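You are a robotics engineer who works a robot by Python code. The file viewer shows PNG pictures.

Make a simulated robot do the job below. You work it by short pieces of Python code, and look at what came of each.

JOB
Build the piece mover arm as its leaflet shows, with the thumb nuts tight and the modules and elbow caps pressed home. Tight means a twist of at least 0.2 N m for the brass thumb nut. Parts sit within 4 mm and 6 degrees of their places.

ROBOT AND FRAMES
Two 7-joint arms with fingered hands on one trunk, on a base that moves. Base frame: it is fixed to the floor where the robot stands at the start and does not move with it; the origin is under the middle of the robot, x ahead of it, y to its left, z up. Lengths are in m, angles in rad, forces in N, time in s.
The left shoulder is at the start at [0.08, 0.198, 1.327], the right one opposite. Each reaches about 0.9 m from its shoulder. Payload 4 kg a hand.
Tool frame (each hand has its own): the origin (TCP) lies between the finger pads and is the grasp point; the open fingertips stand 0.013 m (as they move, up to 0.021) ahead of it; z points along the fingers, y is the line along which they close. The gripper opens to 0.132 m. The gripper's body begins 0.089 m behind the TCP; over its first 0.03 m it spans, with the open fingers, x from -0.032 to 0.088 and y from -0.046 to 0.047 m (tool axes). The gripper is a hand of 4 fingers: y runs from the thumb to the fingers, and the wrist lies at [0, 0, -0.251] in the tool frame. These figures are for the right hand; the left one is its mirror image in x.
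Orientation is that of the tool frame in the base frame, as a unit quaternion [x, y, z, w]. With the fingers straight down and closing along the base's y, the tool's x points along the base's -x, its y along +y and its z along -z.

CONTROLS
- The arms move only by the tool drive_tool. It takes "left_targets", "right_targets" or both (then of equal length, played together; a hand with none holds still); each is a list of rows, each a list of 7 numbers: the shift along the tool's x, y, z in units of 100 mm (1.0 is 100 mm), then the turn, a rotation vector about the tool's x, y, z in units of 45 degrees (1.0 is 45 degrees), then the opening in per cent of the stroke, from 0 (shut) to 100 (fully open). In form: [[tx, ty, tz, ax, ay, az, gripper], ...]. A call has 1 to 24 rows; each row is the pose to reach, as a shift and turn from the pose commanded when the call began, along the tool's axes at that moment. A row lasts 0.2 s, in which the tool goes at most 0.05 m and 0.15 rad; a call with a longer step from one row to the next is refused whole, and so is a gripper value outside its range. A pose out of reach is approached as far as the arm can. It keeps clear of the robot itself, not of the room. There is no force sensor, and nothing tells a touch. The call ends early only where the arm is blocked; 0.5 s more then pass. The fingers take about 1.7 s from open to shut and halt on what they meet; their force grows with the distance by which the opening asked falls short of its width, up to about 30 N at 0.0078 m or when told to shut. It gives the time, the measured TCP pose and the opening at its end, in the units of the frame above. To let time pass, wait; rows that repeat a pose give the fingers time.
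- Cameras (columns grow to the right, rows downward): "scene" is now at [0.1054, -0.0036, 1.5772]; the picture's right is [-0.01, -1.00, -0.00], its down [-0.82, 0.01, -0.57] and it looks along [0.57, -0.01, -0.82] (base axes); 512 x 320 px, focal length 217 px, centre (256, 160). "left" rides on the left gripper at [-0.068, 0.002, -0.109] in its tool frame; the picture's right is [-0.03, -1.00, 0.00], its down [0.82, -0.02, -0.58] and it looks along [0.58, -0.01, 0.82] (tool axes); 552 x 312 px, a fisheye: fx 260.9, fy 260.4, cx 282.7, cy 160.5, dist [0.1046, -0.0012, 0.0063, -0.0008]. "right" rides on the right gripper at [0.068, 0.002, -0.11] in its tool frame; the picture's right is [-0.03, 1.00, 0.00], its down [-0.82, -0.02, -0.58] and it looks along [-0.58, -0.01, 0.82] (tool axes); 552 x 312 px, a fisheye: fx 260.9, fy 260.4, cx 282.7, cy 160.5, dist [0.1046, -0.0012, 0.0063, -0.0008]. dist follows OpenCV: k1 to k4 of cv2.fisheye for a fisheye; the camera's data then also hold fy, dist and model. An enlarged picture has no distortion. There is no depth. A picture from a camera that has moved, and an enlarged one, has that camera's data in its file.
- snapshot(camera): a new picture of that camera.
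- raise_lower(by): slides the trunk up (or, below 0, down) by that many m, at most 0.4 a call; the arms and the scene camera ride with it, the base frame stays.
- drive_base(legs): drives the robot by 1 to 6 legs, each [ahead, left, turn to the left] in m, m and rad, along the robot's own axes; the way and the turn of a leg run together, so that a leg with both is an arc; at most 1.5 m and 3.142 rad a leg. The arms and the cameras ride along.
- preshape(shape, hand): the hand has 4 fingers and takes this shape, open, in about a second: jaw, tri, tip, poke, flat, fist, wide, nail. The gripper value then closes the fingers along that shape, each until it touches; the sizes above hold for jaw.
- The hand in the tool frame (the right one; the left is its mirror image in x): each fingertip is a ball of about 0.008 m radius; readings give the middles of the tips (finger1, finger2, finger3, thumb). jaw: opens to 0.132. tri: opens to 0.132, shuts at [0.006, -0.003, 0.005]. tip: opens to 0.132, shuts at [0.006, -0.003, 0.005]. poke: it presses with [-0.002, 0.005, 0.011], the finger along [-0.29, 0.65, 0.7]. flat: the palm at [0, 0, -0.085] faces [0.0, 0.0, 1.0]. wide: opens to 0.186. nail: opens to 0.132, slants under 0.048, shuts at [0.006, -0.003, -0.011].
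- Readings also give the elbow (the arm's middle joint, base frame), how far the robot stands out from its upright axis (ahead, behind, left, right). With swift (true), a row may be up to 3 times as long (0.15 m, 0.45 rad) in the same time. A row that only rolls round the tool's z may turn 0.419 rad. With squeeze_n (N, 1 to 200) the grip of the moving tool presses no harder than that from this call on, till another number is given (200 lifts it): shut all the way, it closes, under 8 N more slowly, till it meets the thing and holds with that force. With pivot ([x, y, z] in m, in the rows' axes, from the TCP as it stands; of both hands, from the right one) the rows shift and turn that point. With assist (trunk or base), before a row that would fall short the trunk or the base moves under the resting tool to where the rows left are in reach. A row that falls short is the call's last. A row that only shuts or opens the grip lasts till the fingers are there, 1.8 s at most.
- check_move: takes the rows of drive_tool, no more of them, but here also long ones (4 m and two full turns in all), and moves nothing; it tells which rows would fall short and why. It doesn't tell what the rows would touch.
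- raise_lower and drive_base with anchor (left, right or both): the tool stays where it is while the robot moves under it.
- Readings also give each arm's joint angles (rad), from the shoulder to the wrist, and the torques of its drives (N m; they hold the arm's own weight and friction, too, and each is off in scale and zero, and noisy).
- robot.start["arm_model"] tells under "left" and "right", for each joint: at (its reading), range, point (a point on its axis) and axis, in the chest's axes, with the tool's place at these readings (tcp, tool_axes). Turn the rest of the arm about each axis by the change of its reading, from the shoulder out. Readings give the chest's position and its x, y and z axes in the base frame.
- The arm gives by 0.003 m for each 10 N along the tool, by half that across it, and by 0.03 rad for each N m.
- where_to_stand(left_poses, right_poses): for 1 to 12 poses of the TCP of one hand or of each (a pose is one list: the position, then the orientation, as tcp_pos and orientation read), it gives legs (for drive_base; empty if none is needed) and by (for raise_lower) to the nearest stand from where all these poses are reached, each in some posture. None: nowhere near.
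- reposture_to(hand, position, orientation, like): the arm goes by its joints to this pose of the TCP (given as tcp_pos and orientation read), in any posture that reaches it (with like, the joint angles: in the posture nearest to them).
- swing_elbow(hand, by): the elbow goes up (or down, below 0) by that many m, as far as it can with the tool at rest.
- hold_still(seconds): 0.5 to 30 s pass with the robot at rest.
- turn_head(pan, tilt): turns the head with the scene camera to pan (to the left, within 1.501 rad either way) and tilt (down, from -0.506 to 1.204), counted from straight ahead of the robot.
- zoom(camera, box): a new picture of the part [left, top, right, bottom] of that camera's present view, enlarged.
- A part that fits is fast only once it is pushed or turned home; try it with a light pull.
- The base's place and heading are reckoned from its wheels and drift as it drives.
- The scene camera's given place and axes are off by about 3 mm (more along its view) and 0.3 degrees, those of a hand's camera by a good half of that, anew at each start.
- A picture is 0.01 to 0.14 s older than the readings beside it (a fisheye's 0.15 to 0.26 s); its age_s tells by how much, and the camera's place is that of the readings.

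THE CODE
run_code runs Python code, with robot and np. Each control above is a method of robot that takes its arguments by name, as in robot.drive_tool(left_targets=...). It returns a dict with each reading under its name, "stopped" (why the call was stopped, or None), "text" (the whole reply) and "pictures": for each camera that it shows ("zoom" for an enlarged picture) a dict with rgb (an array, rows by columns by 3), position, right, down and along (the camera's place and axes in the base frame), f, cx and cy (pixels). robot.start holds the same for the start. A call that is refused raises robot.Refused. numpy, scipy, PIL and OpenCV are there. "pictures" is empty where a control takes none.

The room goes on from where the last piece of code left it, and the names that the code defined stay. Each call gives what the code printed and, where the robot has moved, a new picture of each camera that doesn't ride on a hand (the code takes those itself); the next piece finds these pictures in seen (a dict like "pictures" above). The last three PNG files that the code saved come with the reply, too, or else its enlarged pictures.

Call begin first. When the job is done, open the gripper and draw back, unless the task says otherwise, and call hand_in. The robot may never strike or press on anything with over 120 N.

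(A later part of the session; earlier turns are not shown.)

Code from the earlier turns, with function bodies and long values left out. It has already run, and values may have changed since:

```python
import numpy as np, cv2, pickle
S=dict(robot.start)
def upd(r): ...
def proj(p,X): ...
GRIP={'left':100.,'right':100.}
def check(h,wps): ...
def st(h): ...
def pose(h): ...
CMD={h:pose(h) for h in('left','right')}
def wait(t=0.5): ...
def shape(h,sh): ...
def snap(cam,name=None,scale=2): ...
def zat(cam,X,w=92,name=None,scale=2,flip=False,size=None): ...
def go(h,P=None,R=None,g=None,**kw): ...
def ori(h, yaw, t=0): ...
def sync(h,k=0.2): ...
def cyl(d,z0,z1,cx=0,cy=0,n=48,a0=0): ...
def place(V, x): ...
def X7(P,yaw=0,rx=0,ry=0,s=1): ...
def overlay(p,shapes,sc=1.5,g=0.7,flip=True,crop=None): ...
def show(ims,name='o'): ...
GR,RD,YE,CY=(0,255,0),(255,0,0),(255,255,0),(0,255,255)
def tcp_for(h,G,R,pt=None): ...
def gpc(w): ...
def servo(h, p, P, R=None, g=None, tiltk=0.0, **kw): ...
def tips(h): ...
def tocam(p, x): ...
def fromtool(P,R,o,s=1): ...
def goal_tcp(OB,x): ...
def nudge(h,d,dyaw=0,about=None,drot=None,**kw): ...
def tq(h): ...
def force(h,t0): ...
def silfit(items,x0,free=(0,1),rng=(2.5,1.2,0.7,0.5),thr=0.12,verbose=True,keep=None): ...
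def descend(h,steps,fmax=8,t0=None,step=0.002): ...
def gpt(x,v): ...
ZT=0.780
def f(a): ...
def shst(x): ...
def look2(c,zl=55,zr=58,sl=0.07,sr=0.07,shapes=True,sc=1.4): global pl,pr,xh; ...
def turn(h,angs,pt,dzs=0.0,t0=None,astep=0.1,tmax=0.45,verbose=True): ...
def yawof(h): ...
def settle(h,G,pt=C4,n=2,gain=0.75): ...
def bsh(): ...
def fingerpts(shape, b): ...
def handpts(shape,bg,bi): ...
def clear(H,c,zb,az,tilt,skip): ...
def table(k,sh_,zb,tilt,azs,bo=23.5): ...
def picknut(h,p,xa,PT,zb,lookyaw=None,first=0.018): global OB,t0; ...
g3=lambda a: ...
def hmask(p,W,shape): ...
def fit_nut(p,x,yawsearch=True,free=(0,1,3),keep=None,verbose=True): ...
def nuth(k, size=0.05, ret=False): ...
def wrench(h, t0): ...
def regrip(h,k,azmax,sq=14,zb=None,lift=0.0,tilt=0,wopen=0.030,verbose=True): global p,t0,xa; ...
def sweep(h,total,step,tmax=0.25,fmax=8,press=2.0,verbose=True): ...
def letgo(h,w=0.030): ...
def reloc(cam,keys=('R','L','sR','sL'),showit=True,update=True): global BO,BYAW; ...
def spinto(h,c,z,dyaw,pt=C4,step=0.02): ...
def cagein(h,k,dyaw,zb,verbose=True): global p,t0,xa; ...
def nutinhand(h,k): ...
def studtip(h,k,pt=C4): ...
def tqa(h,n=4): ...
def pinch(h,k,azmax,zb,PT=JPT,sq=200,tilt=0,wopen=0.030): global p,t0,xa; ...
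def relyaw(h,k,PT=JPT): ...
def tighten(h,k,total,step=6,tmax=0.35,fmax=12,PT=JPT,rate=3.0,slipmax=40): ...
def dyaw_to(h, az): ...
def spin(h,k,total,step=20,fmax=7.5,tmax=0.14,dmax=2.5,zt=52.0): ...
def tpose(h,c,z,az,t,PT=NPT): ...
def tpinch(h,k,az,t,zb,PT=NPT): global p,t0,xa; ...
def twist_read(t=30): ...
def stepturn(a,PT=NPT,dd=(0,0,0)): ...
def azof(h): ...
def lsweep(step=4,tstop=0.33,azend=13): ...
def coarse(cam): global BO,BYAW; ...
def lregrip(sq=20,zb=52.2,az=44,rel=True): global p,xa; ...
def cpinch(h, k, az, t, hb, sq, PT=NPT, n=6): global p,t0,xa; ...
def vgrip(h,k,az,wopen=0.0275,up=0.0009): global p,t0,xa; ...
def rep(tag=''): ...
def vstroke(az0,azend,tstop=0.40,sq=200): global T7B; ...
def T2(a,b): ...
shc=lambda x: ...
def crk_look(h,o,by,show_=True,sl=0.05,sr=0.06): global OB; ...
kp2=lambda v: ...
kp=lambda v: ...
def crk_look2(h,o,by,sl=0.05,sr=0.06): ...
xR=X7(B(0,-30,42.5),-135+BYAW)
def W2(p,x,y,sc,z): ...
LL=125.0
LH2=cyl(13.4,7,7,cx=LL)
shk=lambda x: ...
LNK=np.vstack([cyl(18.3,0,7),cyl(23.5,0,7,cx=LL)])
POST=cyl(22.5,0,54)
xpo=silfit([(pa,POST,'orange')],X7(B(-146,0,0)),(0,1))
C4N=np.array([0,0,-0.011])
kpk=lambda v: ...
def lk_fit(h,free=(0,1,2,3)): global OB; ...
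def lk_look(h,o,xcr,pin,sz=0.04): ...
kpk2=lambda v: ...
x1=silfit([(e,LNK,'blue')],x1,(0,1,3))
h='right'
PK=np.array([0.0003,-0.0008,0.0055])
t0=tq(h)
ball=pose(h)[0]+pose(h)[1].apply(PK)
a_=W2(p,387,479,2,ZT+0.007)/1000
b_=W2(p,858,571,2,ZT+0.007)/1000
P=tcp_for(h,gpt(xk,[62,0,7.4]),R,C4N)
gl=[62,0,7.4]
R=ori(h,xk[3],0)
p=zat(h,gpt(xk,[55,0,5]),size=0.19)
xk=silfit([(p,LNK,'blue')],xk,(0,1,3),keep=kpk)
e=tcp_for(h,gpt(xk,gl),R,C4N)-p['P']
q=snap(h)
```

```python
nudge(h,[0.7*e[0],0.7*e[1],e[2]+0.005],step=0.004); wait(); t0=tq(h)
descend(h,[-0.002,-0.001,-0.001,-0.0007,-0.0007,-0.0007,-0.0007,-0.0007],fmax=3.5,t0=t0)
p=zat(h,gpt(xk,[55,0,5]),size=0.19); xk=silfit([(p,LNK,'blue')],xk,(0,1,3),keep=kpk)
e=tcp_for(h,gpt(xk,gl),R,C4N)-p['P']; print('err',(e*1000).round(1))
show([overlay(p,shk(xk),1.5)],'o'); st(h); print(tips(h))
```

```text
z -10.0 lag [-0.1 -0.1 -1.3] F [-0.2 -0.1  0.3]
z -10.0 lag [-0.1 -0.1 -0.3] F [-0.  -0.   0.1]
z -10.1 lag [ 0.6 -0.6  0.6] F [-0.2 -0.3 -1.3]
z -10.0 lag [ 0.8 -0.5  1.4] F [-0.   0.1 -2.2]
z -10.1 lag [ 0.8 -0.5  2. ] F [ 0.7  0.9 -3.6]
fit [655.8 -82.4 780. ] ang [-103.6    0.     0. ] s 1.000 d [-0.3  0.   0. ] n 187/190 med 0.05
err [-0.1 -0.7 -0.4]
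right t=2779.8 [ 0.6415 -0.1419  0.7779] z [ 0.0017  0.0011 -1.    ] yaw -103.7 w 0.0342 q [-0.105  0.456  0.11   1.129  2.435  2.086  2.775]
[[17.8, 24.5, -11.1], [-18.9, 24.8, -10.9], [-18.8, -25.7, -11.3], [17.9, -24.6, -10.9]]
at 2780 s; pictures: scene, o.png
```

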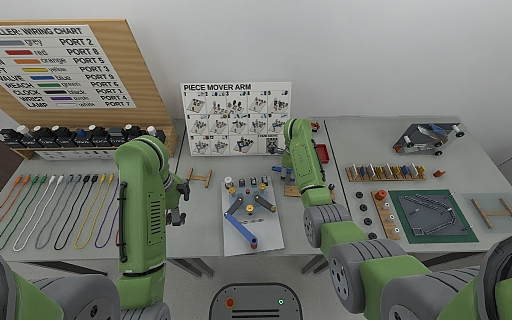

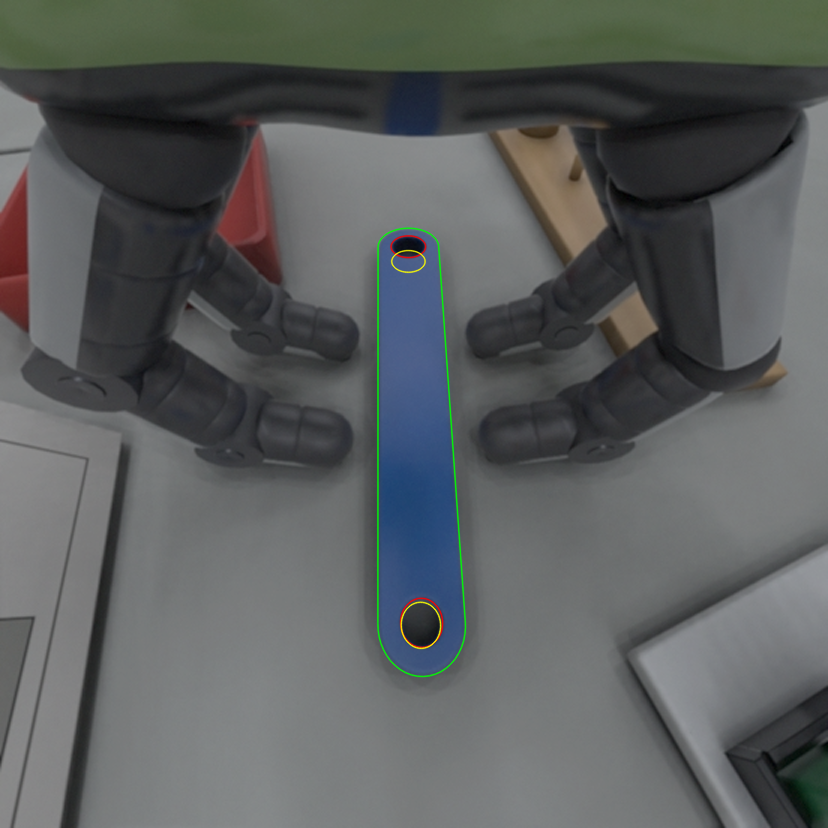

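```python
nudge(h,[0,0,-0.0005])
go(h,g=0,squeeze_n=8); wait(1.5); print(tips(h),S[h+'_grip_width'],force(h,t0))
nudge(h,[0,0,0.004],step=0.002); nudge(h,[0,0,0.009],step=0.004); wait(0.6); print(tips(h))
xg=xk.copy(); xg[2]+=0.0105
p=zat(h,gpt(xg,[55,0,5]),size=0.19); xg=silfit([(p,LNK,'blue')],xg,(0,1,2,3),keep=kpk); OB=tocam(p,xg); print(OB[0]*1000)
wait(4); p,xg=lk_fit(h); print(tips(h))
show([overlay(p,shk(xg),1.5)],'o'); st(h)
```

```text
[[18.3, 14.4, -11.2], [-18.1, 15.7, -12.7], [-17.5, -16.0, -11.7], [18.4, -16.9, -12.6]] 0.0178 [-0.0963 -0.523  -1.2096]
[[18.3, 14.4, -11.2], [-17.7, 15.8, -10.8], [-18.1, -16.1, -13.3], [17.1, -17.3, -12.5]]
fit [653.3 -81.8 792.1] ang [-102.    0.    0.] s 1.000 d [-2.6  0.6  1.6] n 190/190 med 0.06
[60.7803 -2.9875 -3.5424]
fit [652.9 -81.7 791.5] ang [-101.6   -0.     0. ] s 1.000 d [-0.3  0.1 -0.6] n 168/190 med 0.08
OB [60.8 -3.3 -3. ]
[[18.3, 14.4, -11.2], [-17.7, 15.8, -10.8], [-18.1, -16.1, -13.3], [17.1, -17.3, -12.5]]
right t=2788.8 [ 0.641  -0.1413  0.7879] z [ 0.0006  0.0028 -1.    ] yaw -103.7 w 0.0177 q [-0.105  0.445  0.134  1.15   2.403  2.142  2.744]
at 2789 s; pictures: scene, o.png
```

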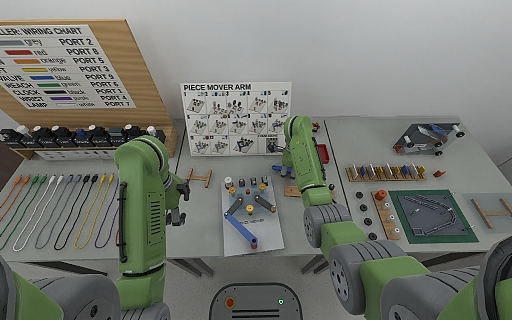

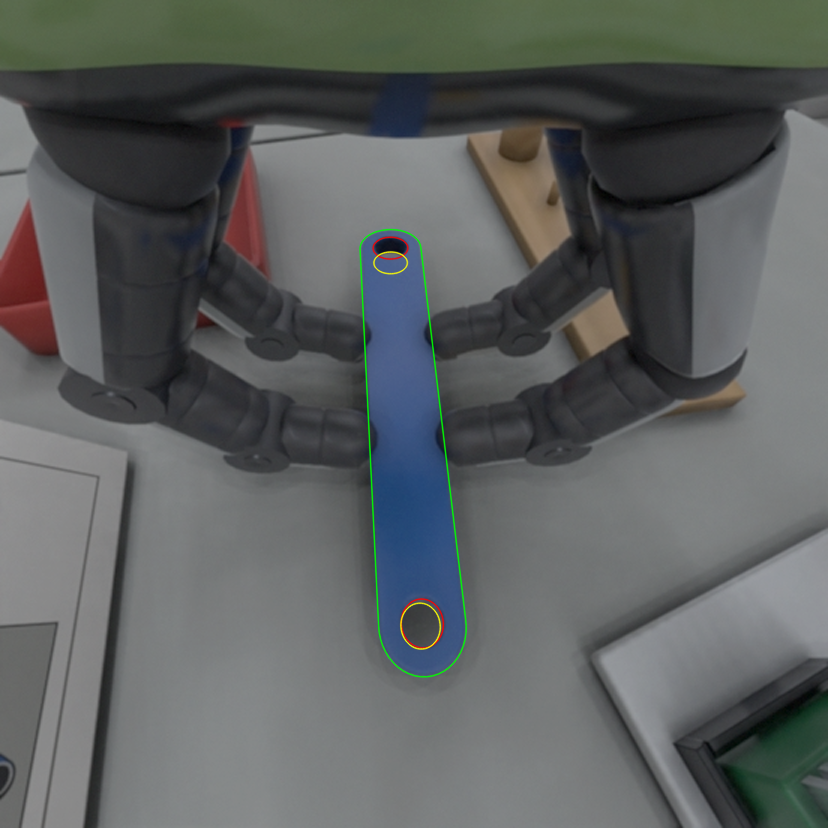

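```python
def rawbig(h):
    r=robot.zoom(camera=h,box=[230,40,322,132]); return np.asarray(r['pictures']['zoom']['rgb'])
def rawsmall(h):
    r=robot.zoom(camera=h,box=[230,220,322,312]); return np.asarray(r['pictures']['zoom']['rgb'])
pp=snap(h); print(proj(pp,gpt(xg,[LL,0,7])),proj(pp,gpt(xg,[0,0,7])))
def fixz(h,uv): 
    u,v=np.round(uv).astype(int); u=int(np.clip(u,46,506)); v=int(np.clip(v,46,266))
    return np.asarray(robot.zoom(camera=h,box=[u-46,v-46,u+46,v+46])['pictures']['zoom']['rgb']).astype(np.float32)
UVB=proj(pp,gpt(xg,[LL,0,7])); UVS=proj(pp,gpt(xg,[0,0,7]))
def bstat(im):
    m=(im[...,2]-im[...,0])>25; ys,xs=np.nonzero(m); return m.sum(),xs.mean().round(1),ys.mean().round(1),ys.min(),ys.max()
for i in range(3):
    print(S['time'],bstat(fixz(h,UVB)),bstat(fixz(h,UVS)),tips(h)); 
    if i<2: wait(2.5)
```

```text
[286.0826 244.2457] [266.8689  16.1683]
2788.8 (np.int64(61365), np.float64(263.2), np.float64(141.7), np.int64(0), np.int64(325)) (np.int64(131469), np.float64(294.4), np.float64(293.6), np.int64(0), np.int64(551)) [[18.3, 14.4, -11.2], [-17.7, 15.8, -10.8], [-18.1, -16.1, -13.3], [17.1, -17.3, -12.5]]
2791.3 (np.int64(61561), np.float64(262.5), np.float64(141.7), np.int64(0), np.int64(325)) (np.int64(131622), np.float64(301.9), np.float64(294.0), np.int64(0), np.int64(551)) [[18.1, 14.0, -11.2], [-17.7, 15.8, -10.8], [-18.1, -16.1, -13.3], [17.1, -17.3, -12.5]]
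2793.8 (np.int64(61686), np.float64(263.3), np.float64(142.5), np.int64(0), np.int64(327)) (np.int64(131042), np.float64(298.1), np.float64(294.1), np.int64(0), np.int64(551)) [[18.1, 14.0, -11.2], [-17.7, 15.8, -10.8], [-18.1, -16.1, -13.3], [17.1, -17.3, -12.5]]
at 2794 s; pictures: scene, 5614_zoom.png, 5616_zoom.png, 5617_zoom.png
```

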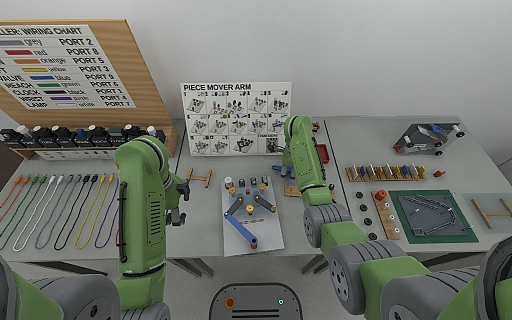

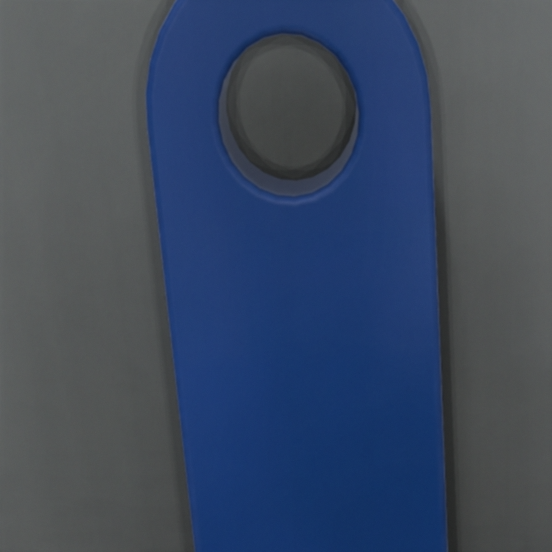

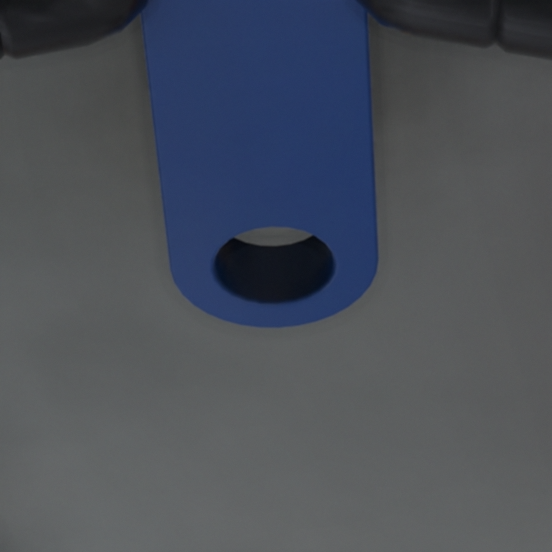

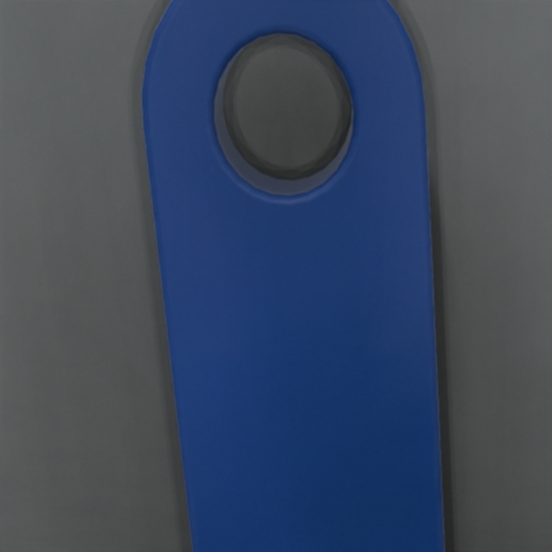

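```python
CRP2=cyl(8,19,34.5,cx=70)
PINR=gpt(xR,[70,0,19]); d=xpo[:3]-PINR; azR=np.degrees(np.arctan2(d[1],d[0])); print(PINR,azR,np.hypot(*d[:2]))
xt=X7(PINR+[0,0,0.026],azR); P1,R1=goal_tcp(OB,xt); print(P1)
r=upd(robot.preshape(shape='jaw',hand='left')); GRIP['left']=100.
go('left',[0.36,0.125,0.925],ori('left',-90,8),step=0.03)
go(h,[CMD[h][0][0]-0.01,CMD[h][0][1],0.86],step=0.012)
go(h,[0.54,-0.16,0.88],ori(h,-40,0),step=0.015,astep=0.1)
go(h,[0.46,-0.16,0.89],ori(h,50,0),step=0.015,astep=0.1); st(h)
print(check(h,[([0.42,-0.11,0.89],R1),([P1[0],P1[1],0.89],R1),(P1-[0,0,0.03],R1)]))
p,xg=lk_fit(h)
```

```text
[ 0.454  -0.0653  0.8495] 146.25124255648896 0.12563119801774114
[ 0.4028 -0.0324  0.8723]
right t=2804.2 [ 0.46   -0.1613  0.8911] z [ 0.0038  0.0013 -1.    ] yaw 50.0 w 0.0173 q [-0.108 -0.684  1.314  1.309  2.149  2.512 -0.188]
every row is in reach
right fingertips at the last pose, as now bent (base frame): [[0.598, -0.053, 0.852], [0.564, -0.039, 0.853], [0.578, -0.01, 0.853], [0.611, -0.024, 0.853]]
fit [ 423.7 -209.4  893.5] ang [52.2  0.1 -0.4] s 1.000 d [ 0.1 -0.   0. ] n 149/190 med 0.06
OB [60.7 -3.4 -3. ]
at 2804 s; pictures: scene, 5626_zoom.png
```

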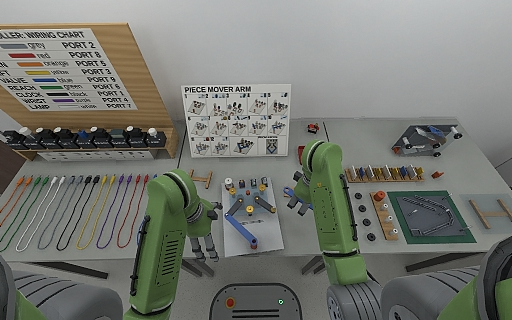

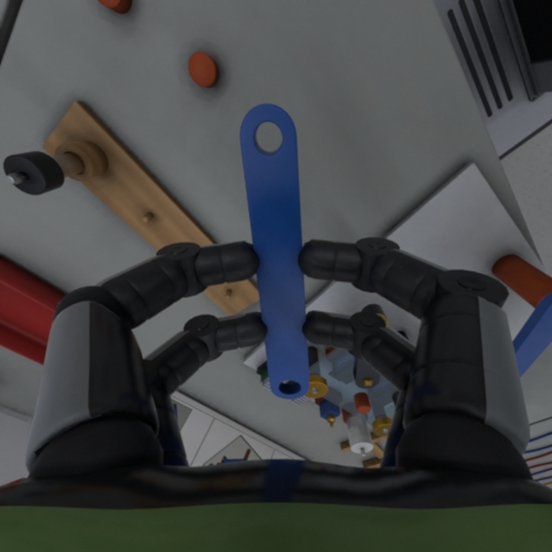

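```python
P1,R1=goal_tcp(OB,xt)
go(h,[0.42,-0.11,0.892],R1,step=0.015,astep=0.1); go(h,[P1[0],P1[1],0.892],R1,step=0.015); wait(); sync(h,0.4)
go(h,P1,R1,step=0.006); wait(0.6); sync(h,0.3); st(h); print(tips(h))
p,xg=lk_fit(h,(0,1,3))
def lk_look(h,o,xcr,pin,sz=0.04,zs=19):
    xg=fromtool(*pose(h),OB)
    a=zat(h,gpt(xg,[0,0,3]),size=sz); b=zat(h,gpt(xg,[LL,0,-5]),size=0.06); c=zat(o,xpo[:3]+[0,0,0.065],size=0.07); d=zat('scene',xpo[:3]+[0,0,0.065],size=0.06)
    xg=fromtool(a['P'],a['R'],OB)
    print('small-pin',((xg[:3]-gpt(xcr,[70,0,zs]))*1000).round(1),'big-post',((gpt(xg,[LL,0,0])-xpo[:3]-[0,0,0.061])*1000).round(1),'tilt',xg[4:6].round(1))
    sh=shk(xg)+[(place(pin,xcr),CY),(place(POST,xpo),CY),(place(LH2,x1),CY)]
    ims=[overlay(q,sh,1.25) for q in (a,b,c)]+[cv2.resize(overlay(d,[],4,flip=False)[:,384:1664][295:985,295:985],(690,690))]
    show(np.vstack([np.hstack(ims[:2]),np.hstack(ims[2:])]),'o'); return xg,a,b,c,d
xg,a,b,c,d=lk_look(h,'left',xR,CRP2)
```

```text
right t=2811.9 [ 0.4044 -0.0339  0.8731] z [ 0. -0. -1.] yaw 144.0 w 0.0173 q [-0.552 -0.775  1.372  1.293  2.213  2.423 -1.318]
[[18.1, 14.0, -11.2], [-17.7, 16.4, -12.6], [-18.1, -16.1, -13.3], [17.1, -17.3, -12.5]]
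fit [454.9 -66.9 876. ] ang [146.    0.1   0.2] s 1.000 d [0.  0.1 0. ] n 134/189 med 0.03
OB [60.7 -3.5 -3. ]
small-pin [ 0.9 -1.6 26.5] big-post [ 1.7 -1.5 27.4] tilt [0.1 0.2]
at 2812 s; pictures: scene, o.png
```

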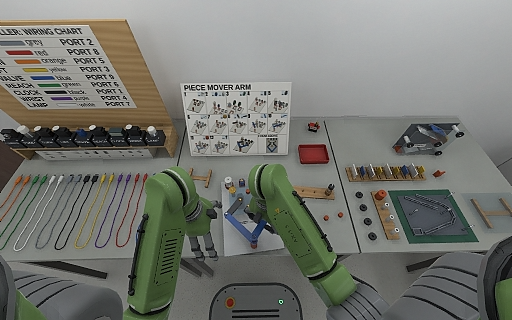

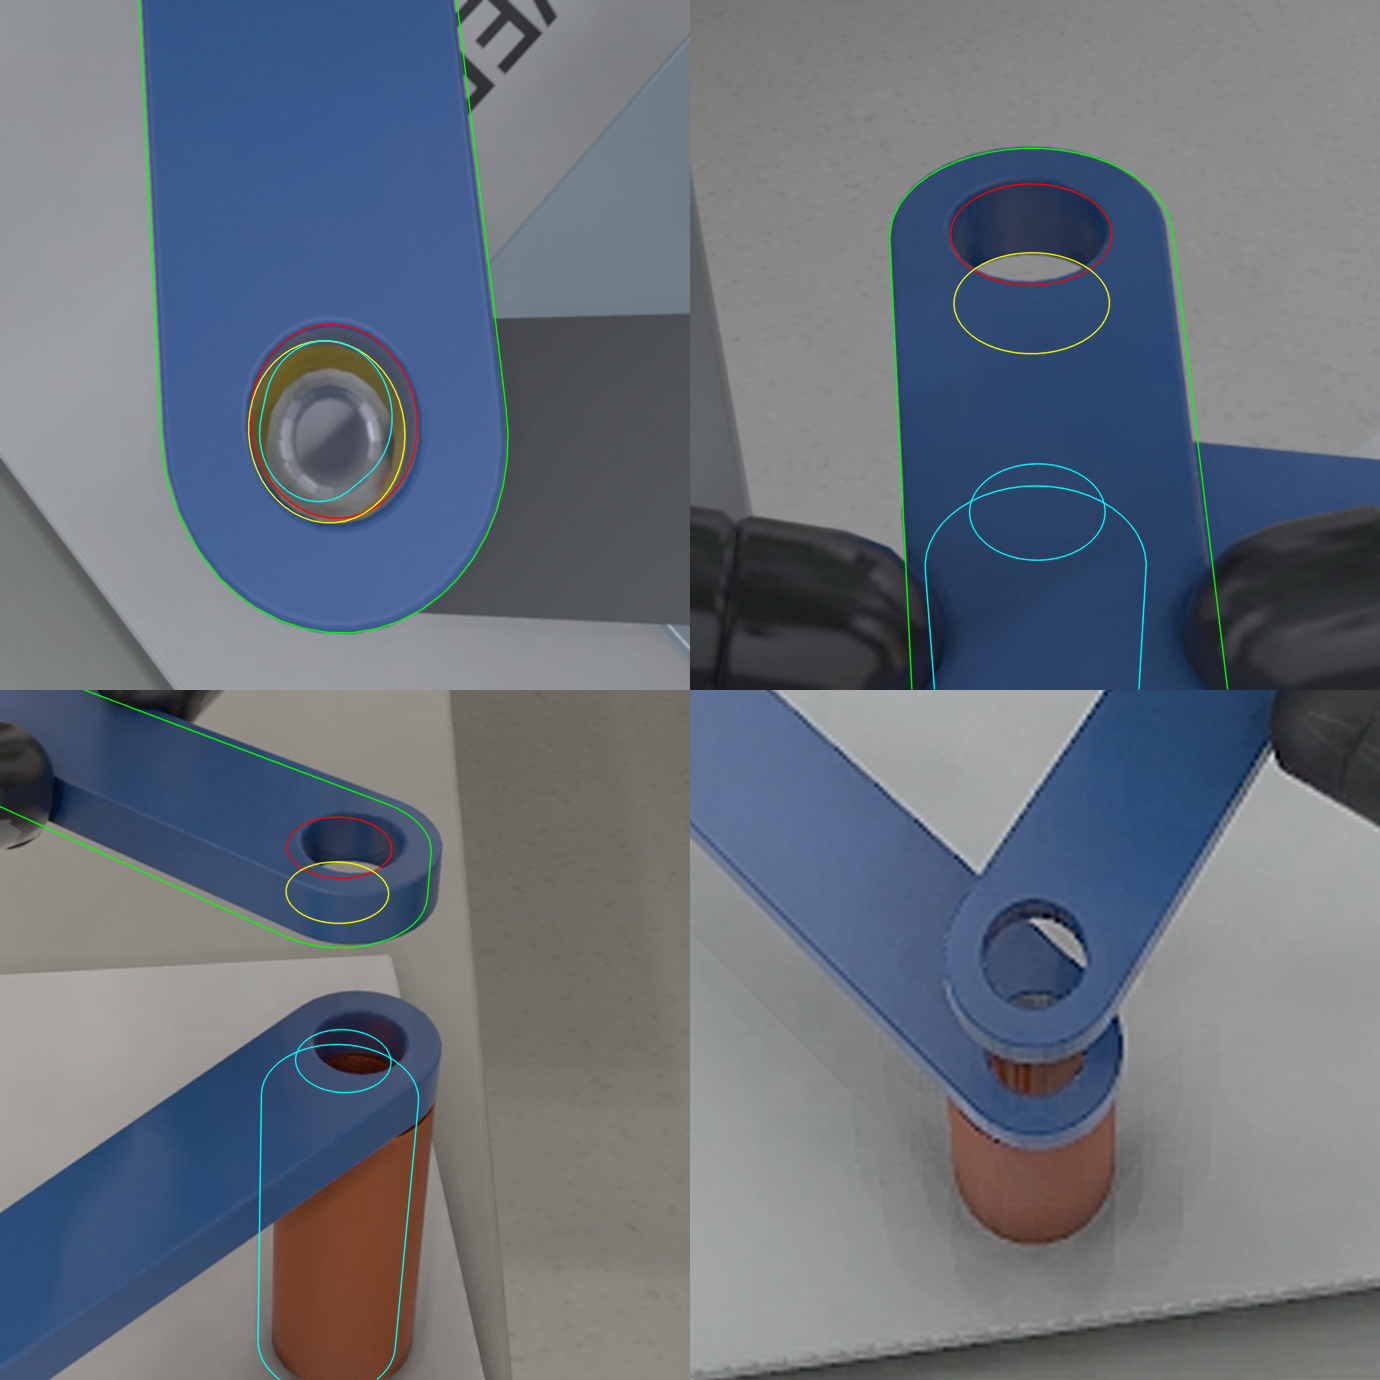

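```python
nudge(h,[0.0,0.0009,-0.0085],step=0.004); wait(0.6); t0=tq(h)
xg,a,b,c,d=lk_look(h,'left',xR,CRP2)
```

```text
small-pin [-0.  -0.9 17.5] big-post [ 0.9 -0.6 18.4] tilt [0.1 0.2]
at 2813 s; pictures: scene, o.png
```

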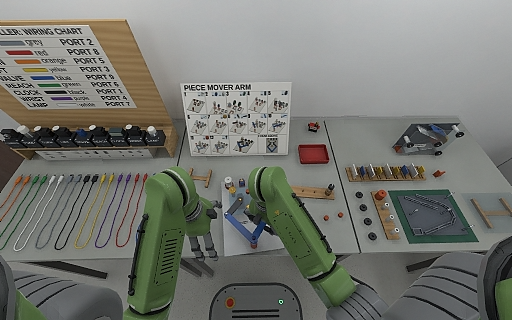

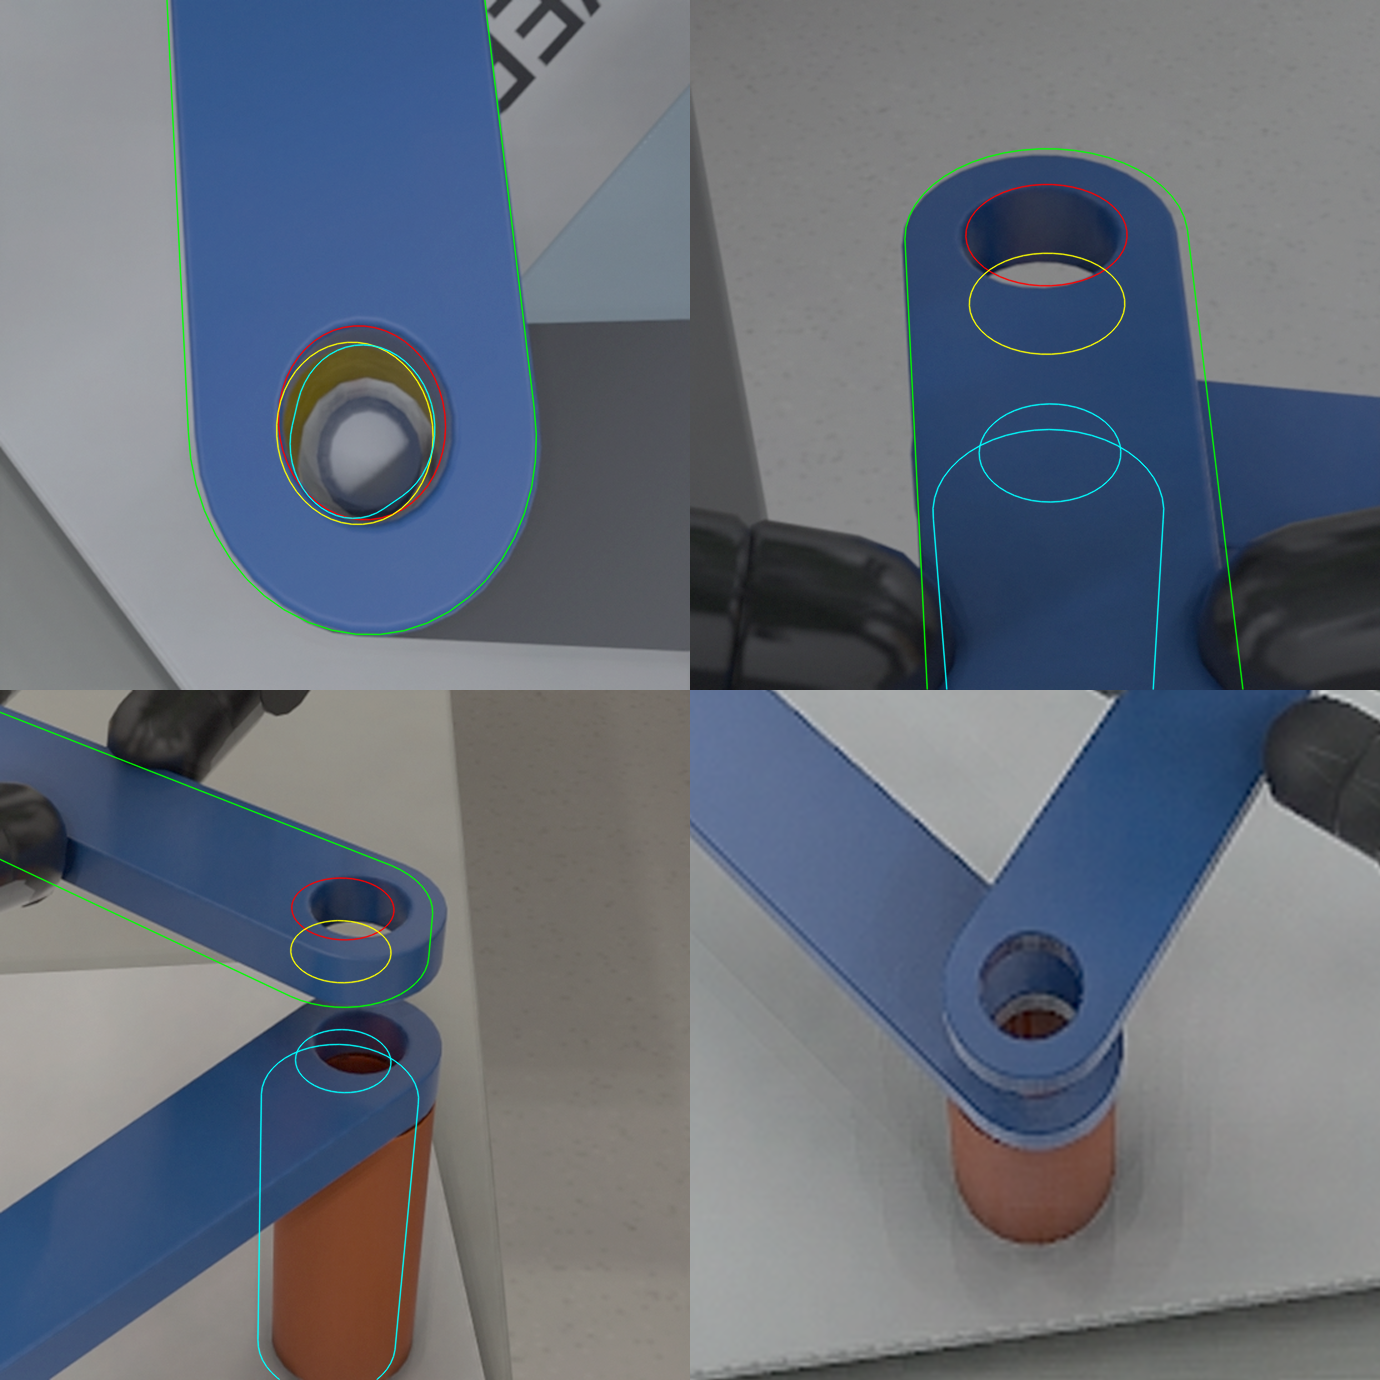

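```python
nudge(h,[0.001,0.0001,-0.001],dyaw=0.6,about=xg[:3],step=0.002); wait(0.6)
xg,a,b,c,d=lk_look(h,'left',xR,CRP2)
```

```text
small-pin [ 0.9 -0.4 16.6] big-post [ 0.7 -1.9 17. ] tilt [ 0.  -0.1]
at 2814 s; pictures: scene, o.png
```

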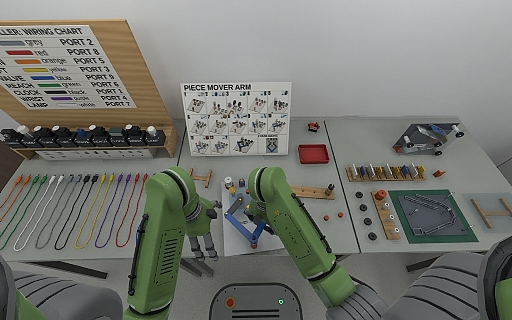

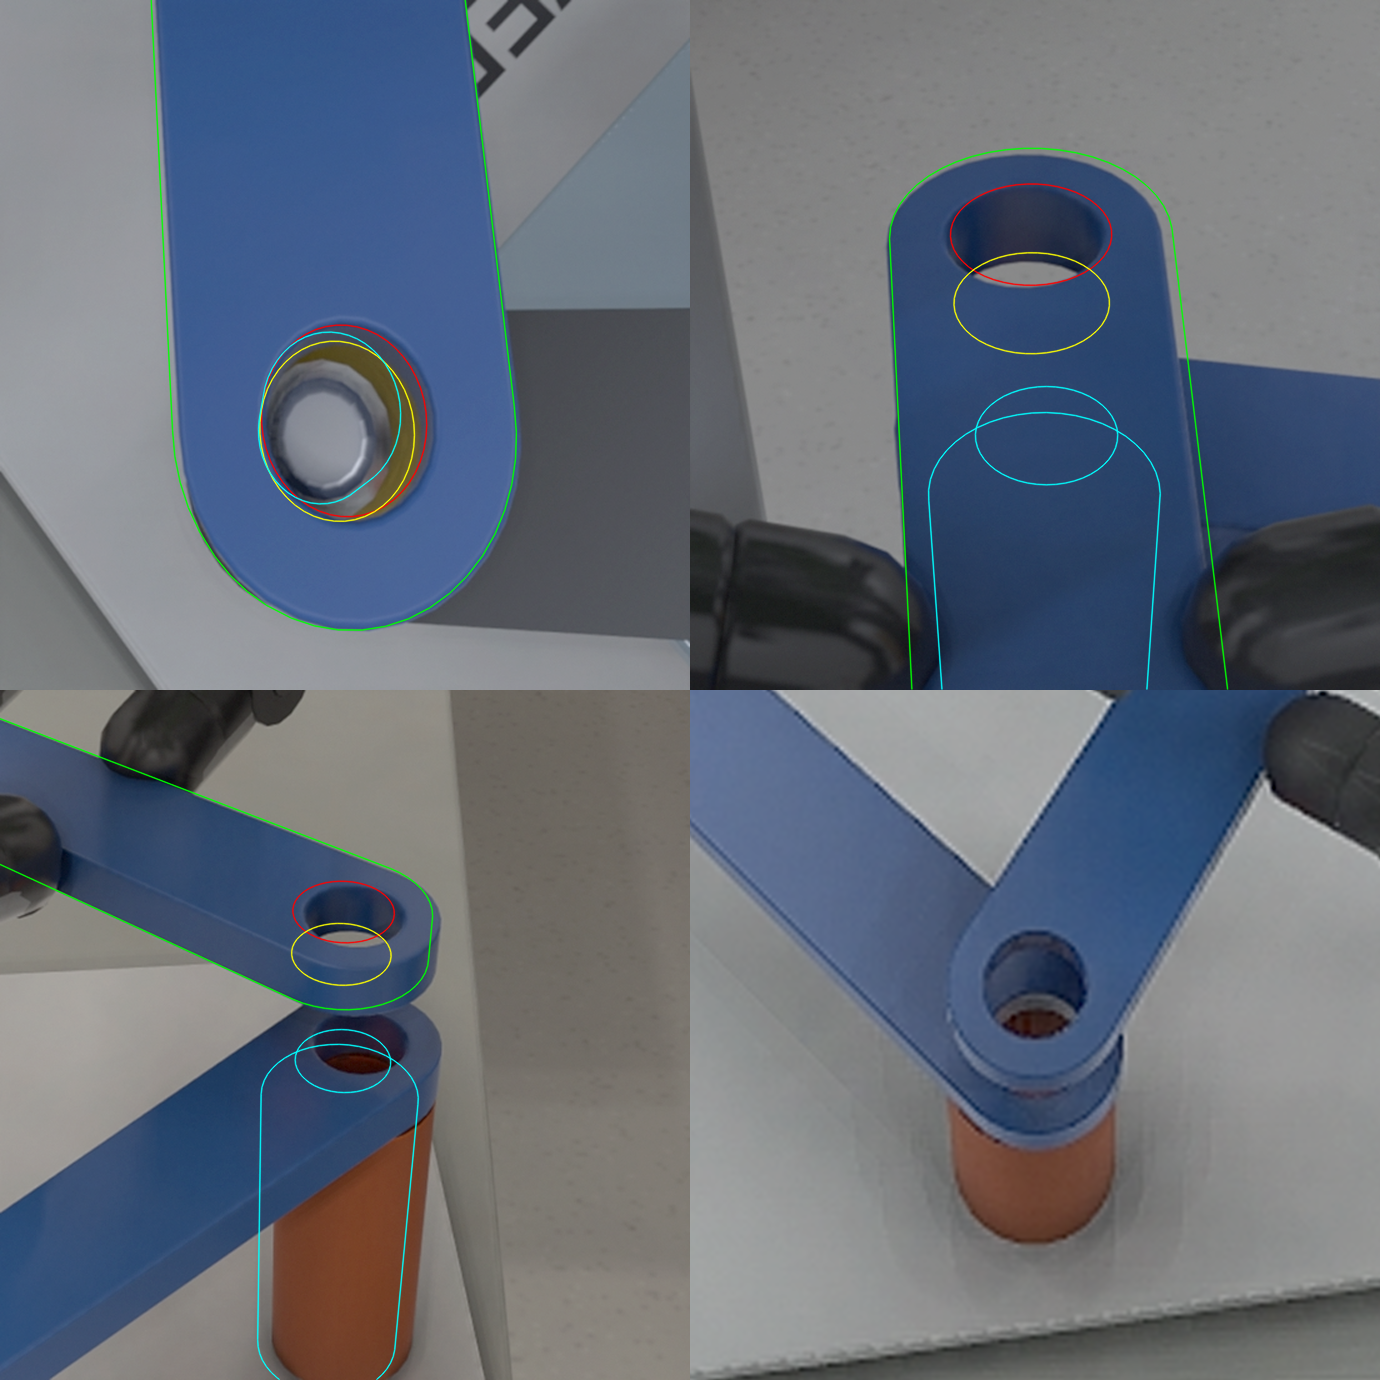

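```python
nudge(h,[-0.00033,-0.0008,0],step=0.002); wait(0.6)
xg,a,b,c,d=lk_look(h,'left',xR,CRP2)
```

```text
small-pin [ 1.3 -0.6 16.4] big-post [ 1.2 -2.  16.8] tilt [ 0.  -0.1]
at 2816 s; pictures: scene, o.png
```

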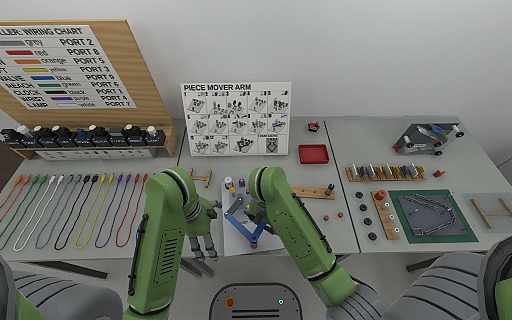

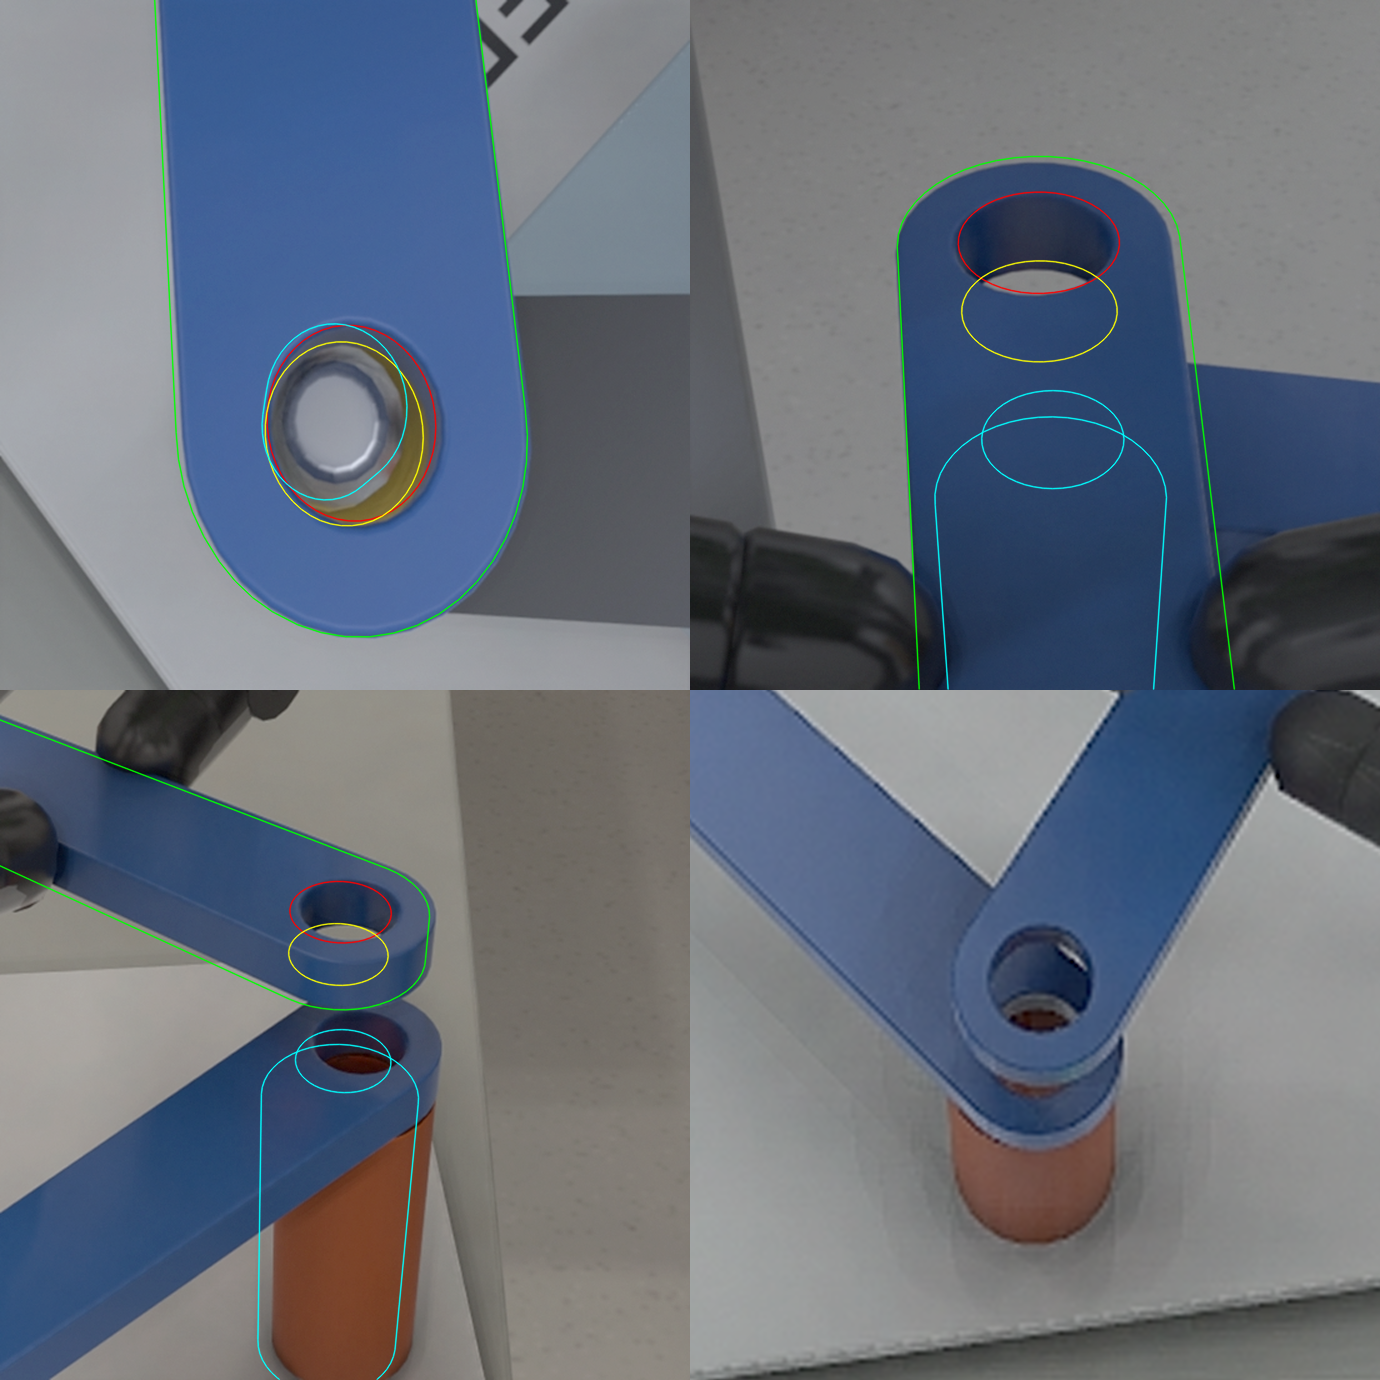

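```python
nudge(h,[-0.0009,-0.0001,-0.001],step=0.002); wait(0.5)
descend(h,[-0.0015,-0.0015,-0.002,-0.002],fmax=1.5,t0=t0)
xg,a,b,c,d=lk_look(h,'left',xR,CRP2); print(tips(h))
```

```text
z 71.3 lag [-0.4  0.1 -1.2] F [-0.2 -0.2  0.8]
z 70.2 lag [-1.3 -0.2 -0.8] F [-0.4 -0.2  0.2]
z 68.1 lag [ 0.9 -0.2 -0.9] F [-0.2 -0.2  0.7]
z 66.8 lag [-0.4 -0.1 -0.2] F [-0.2 -0.3 -0. ]
small-pin [ 0.3 -0.4  8.4] big-post [ 0.1 -1.9  8.9] tilt [ 0.1 -0. ]
[[18.6, 13.3, -10.8], [-18.3, 14.6, -11.0], [-18.1, -15.9, -10.2], [18.5, -15.9, -10.1]]
at 2821 s; pictures: scene, o.png
```

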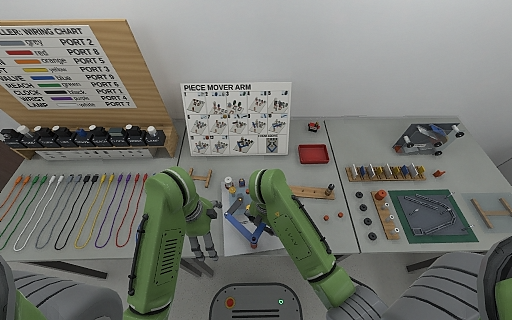

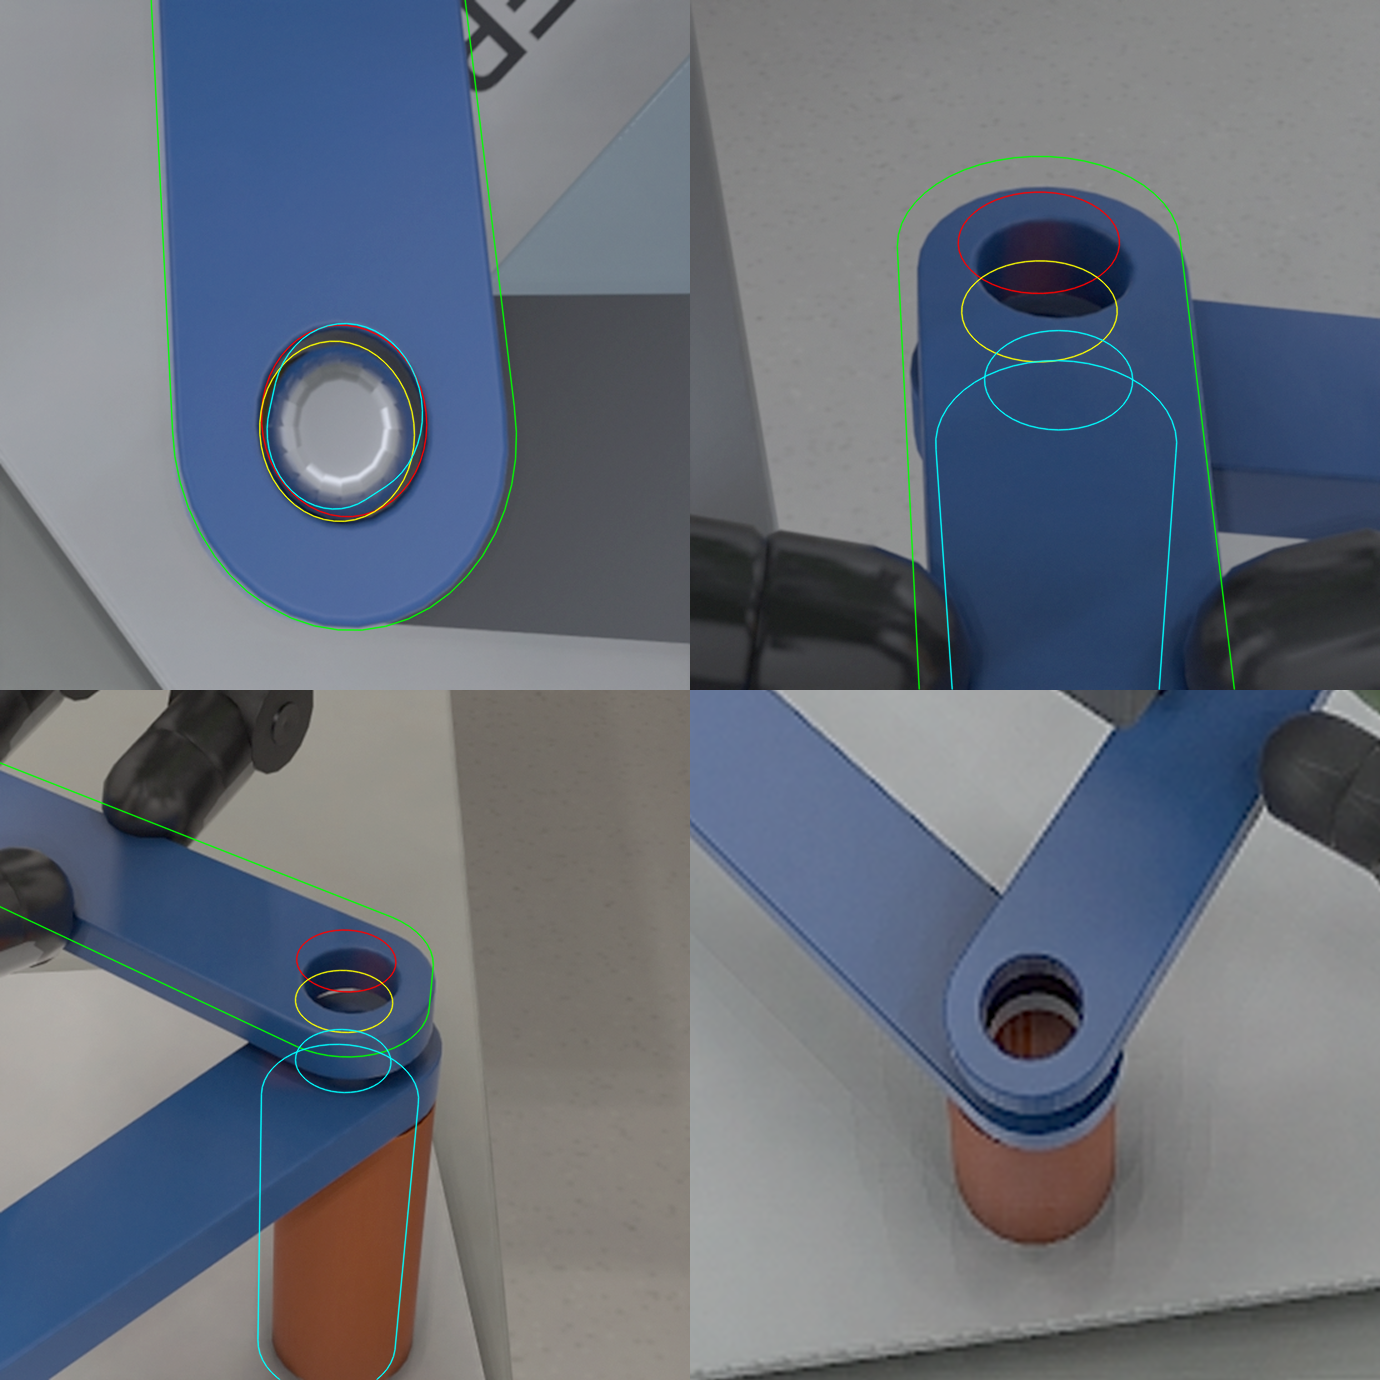

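```python
nudge(h,[-0.0004,0.0003,-0.001],dyaw=0.75,about=xg[:3],step=0.002); wait(0.5); print(force(h,t0))
descend(h,[-0.0015],fmax=1.5,t0=t0)
xg,a,b,c,d=lk_look(h,'left',xR,CRP2); print(tips(h))
```

```text
[-0.5684 -0.7538  0.3456]
z 64.0 lag [ 0.1 -1.6 -0.5] F [-0.2 -0.6  0.3]
small-pin [ 0.3 -1.3  6. ] big-post [-0.5 -3.6  6.4] tilt [-0.  0.]
[[18.6, 13.3, -10.8], [-18.1, 14.8, -9.7], [-18.0, -15.5, -11.2], [18.0, -16.3, -10.6]]
at 2823 s; pictures: scene, o.png
```

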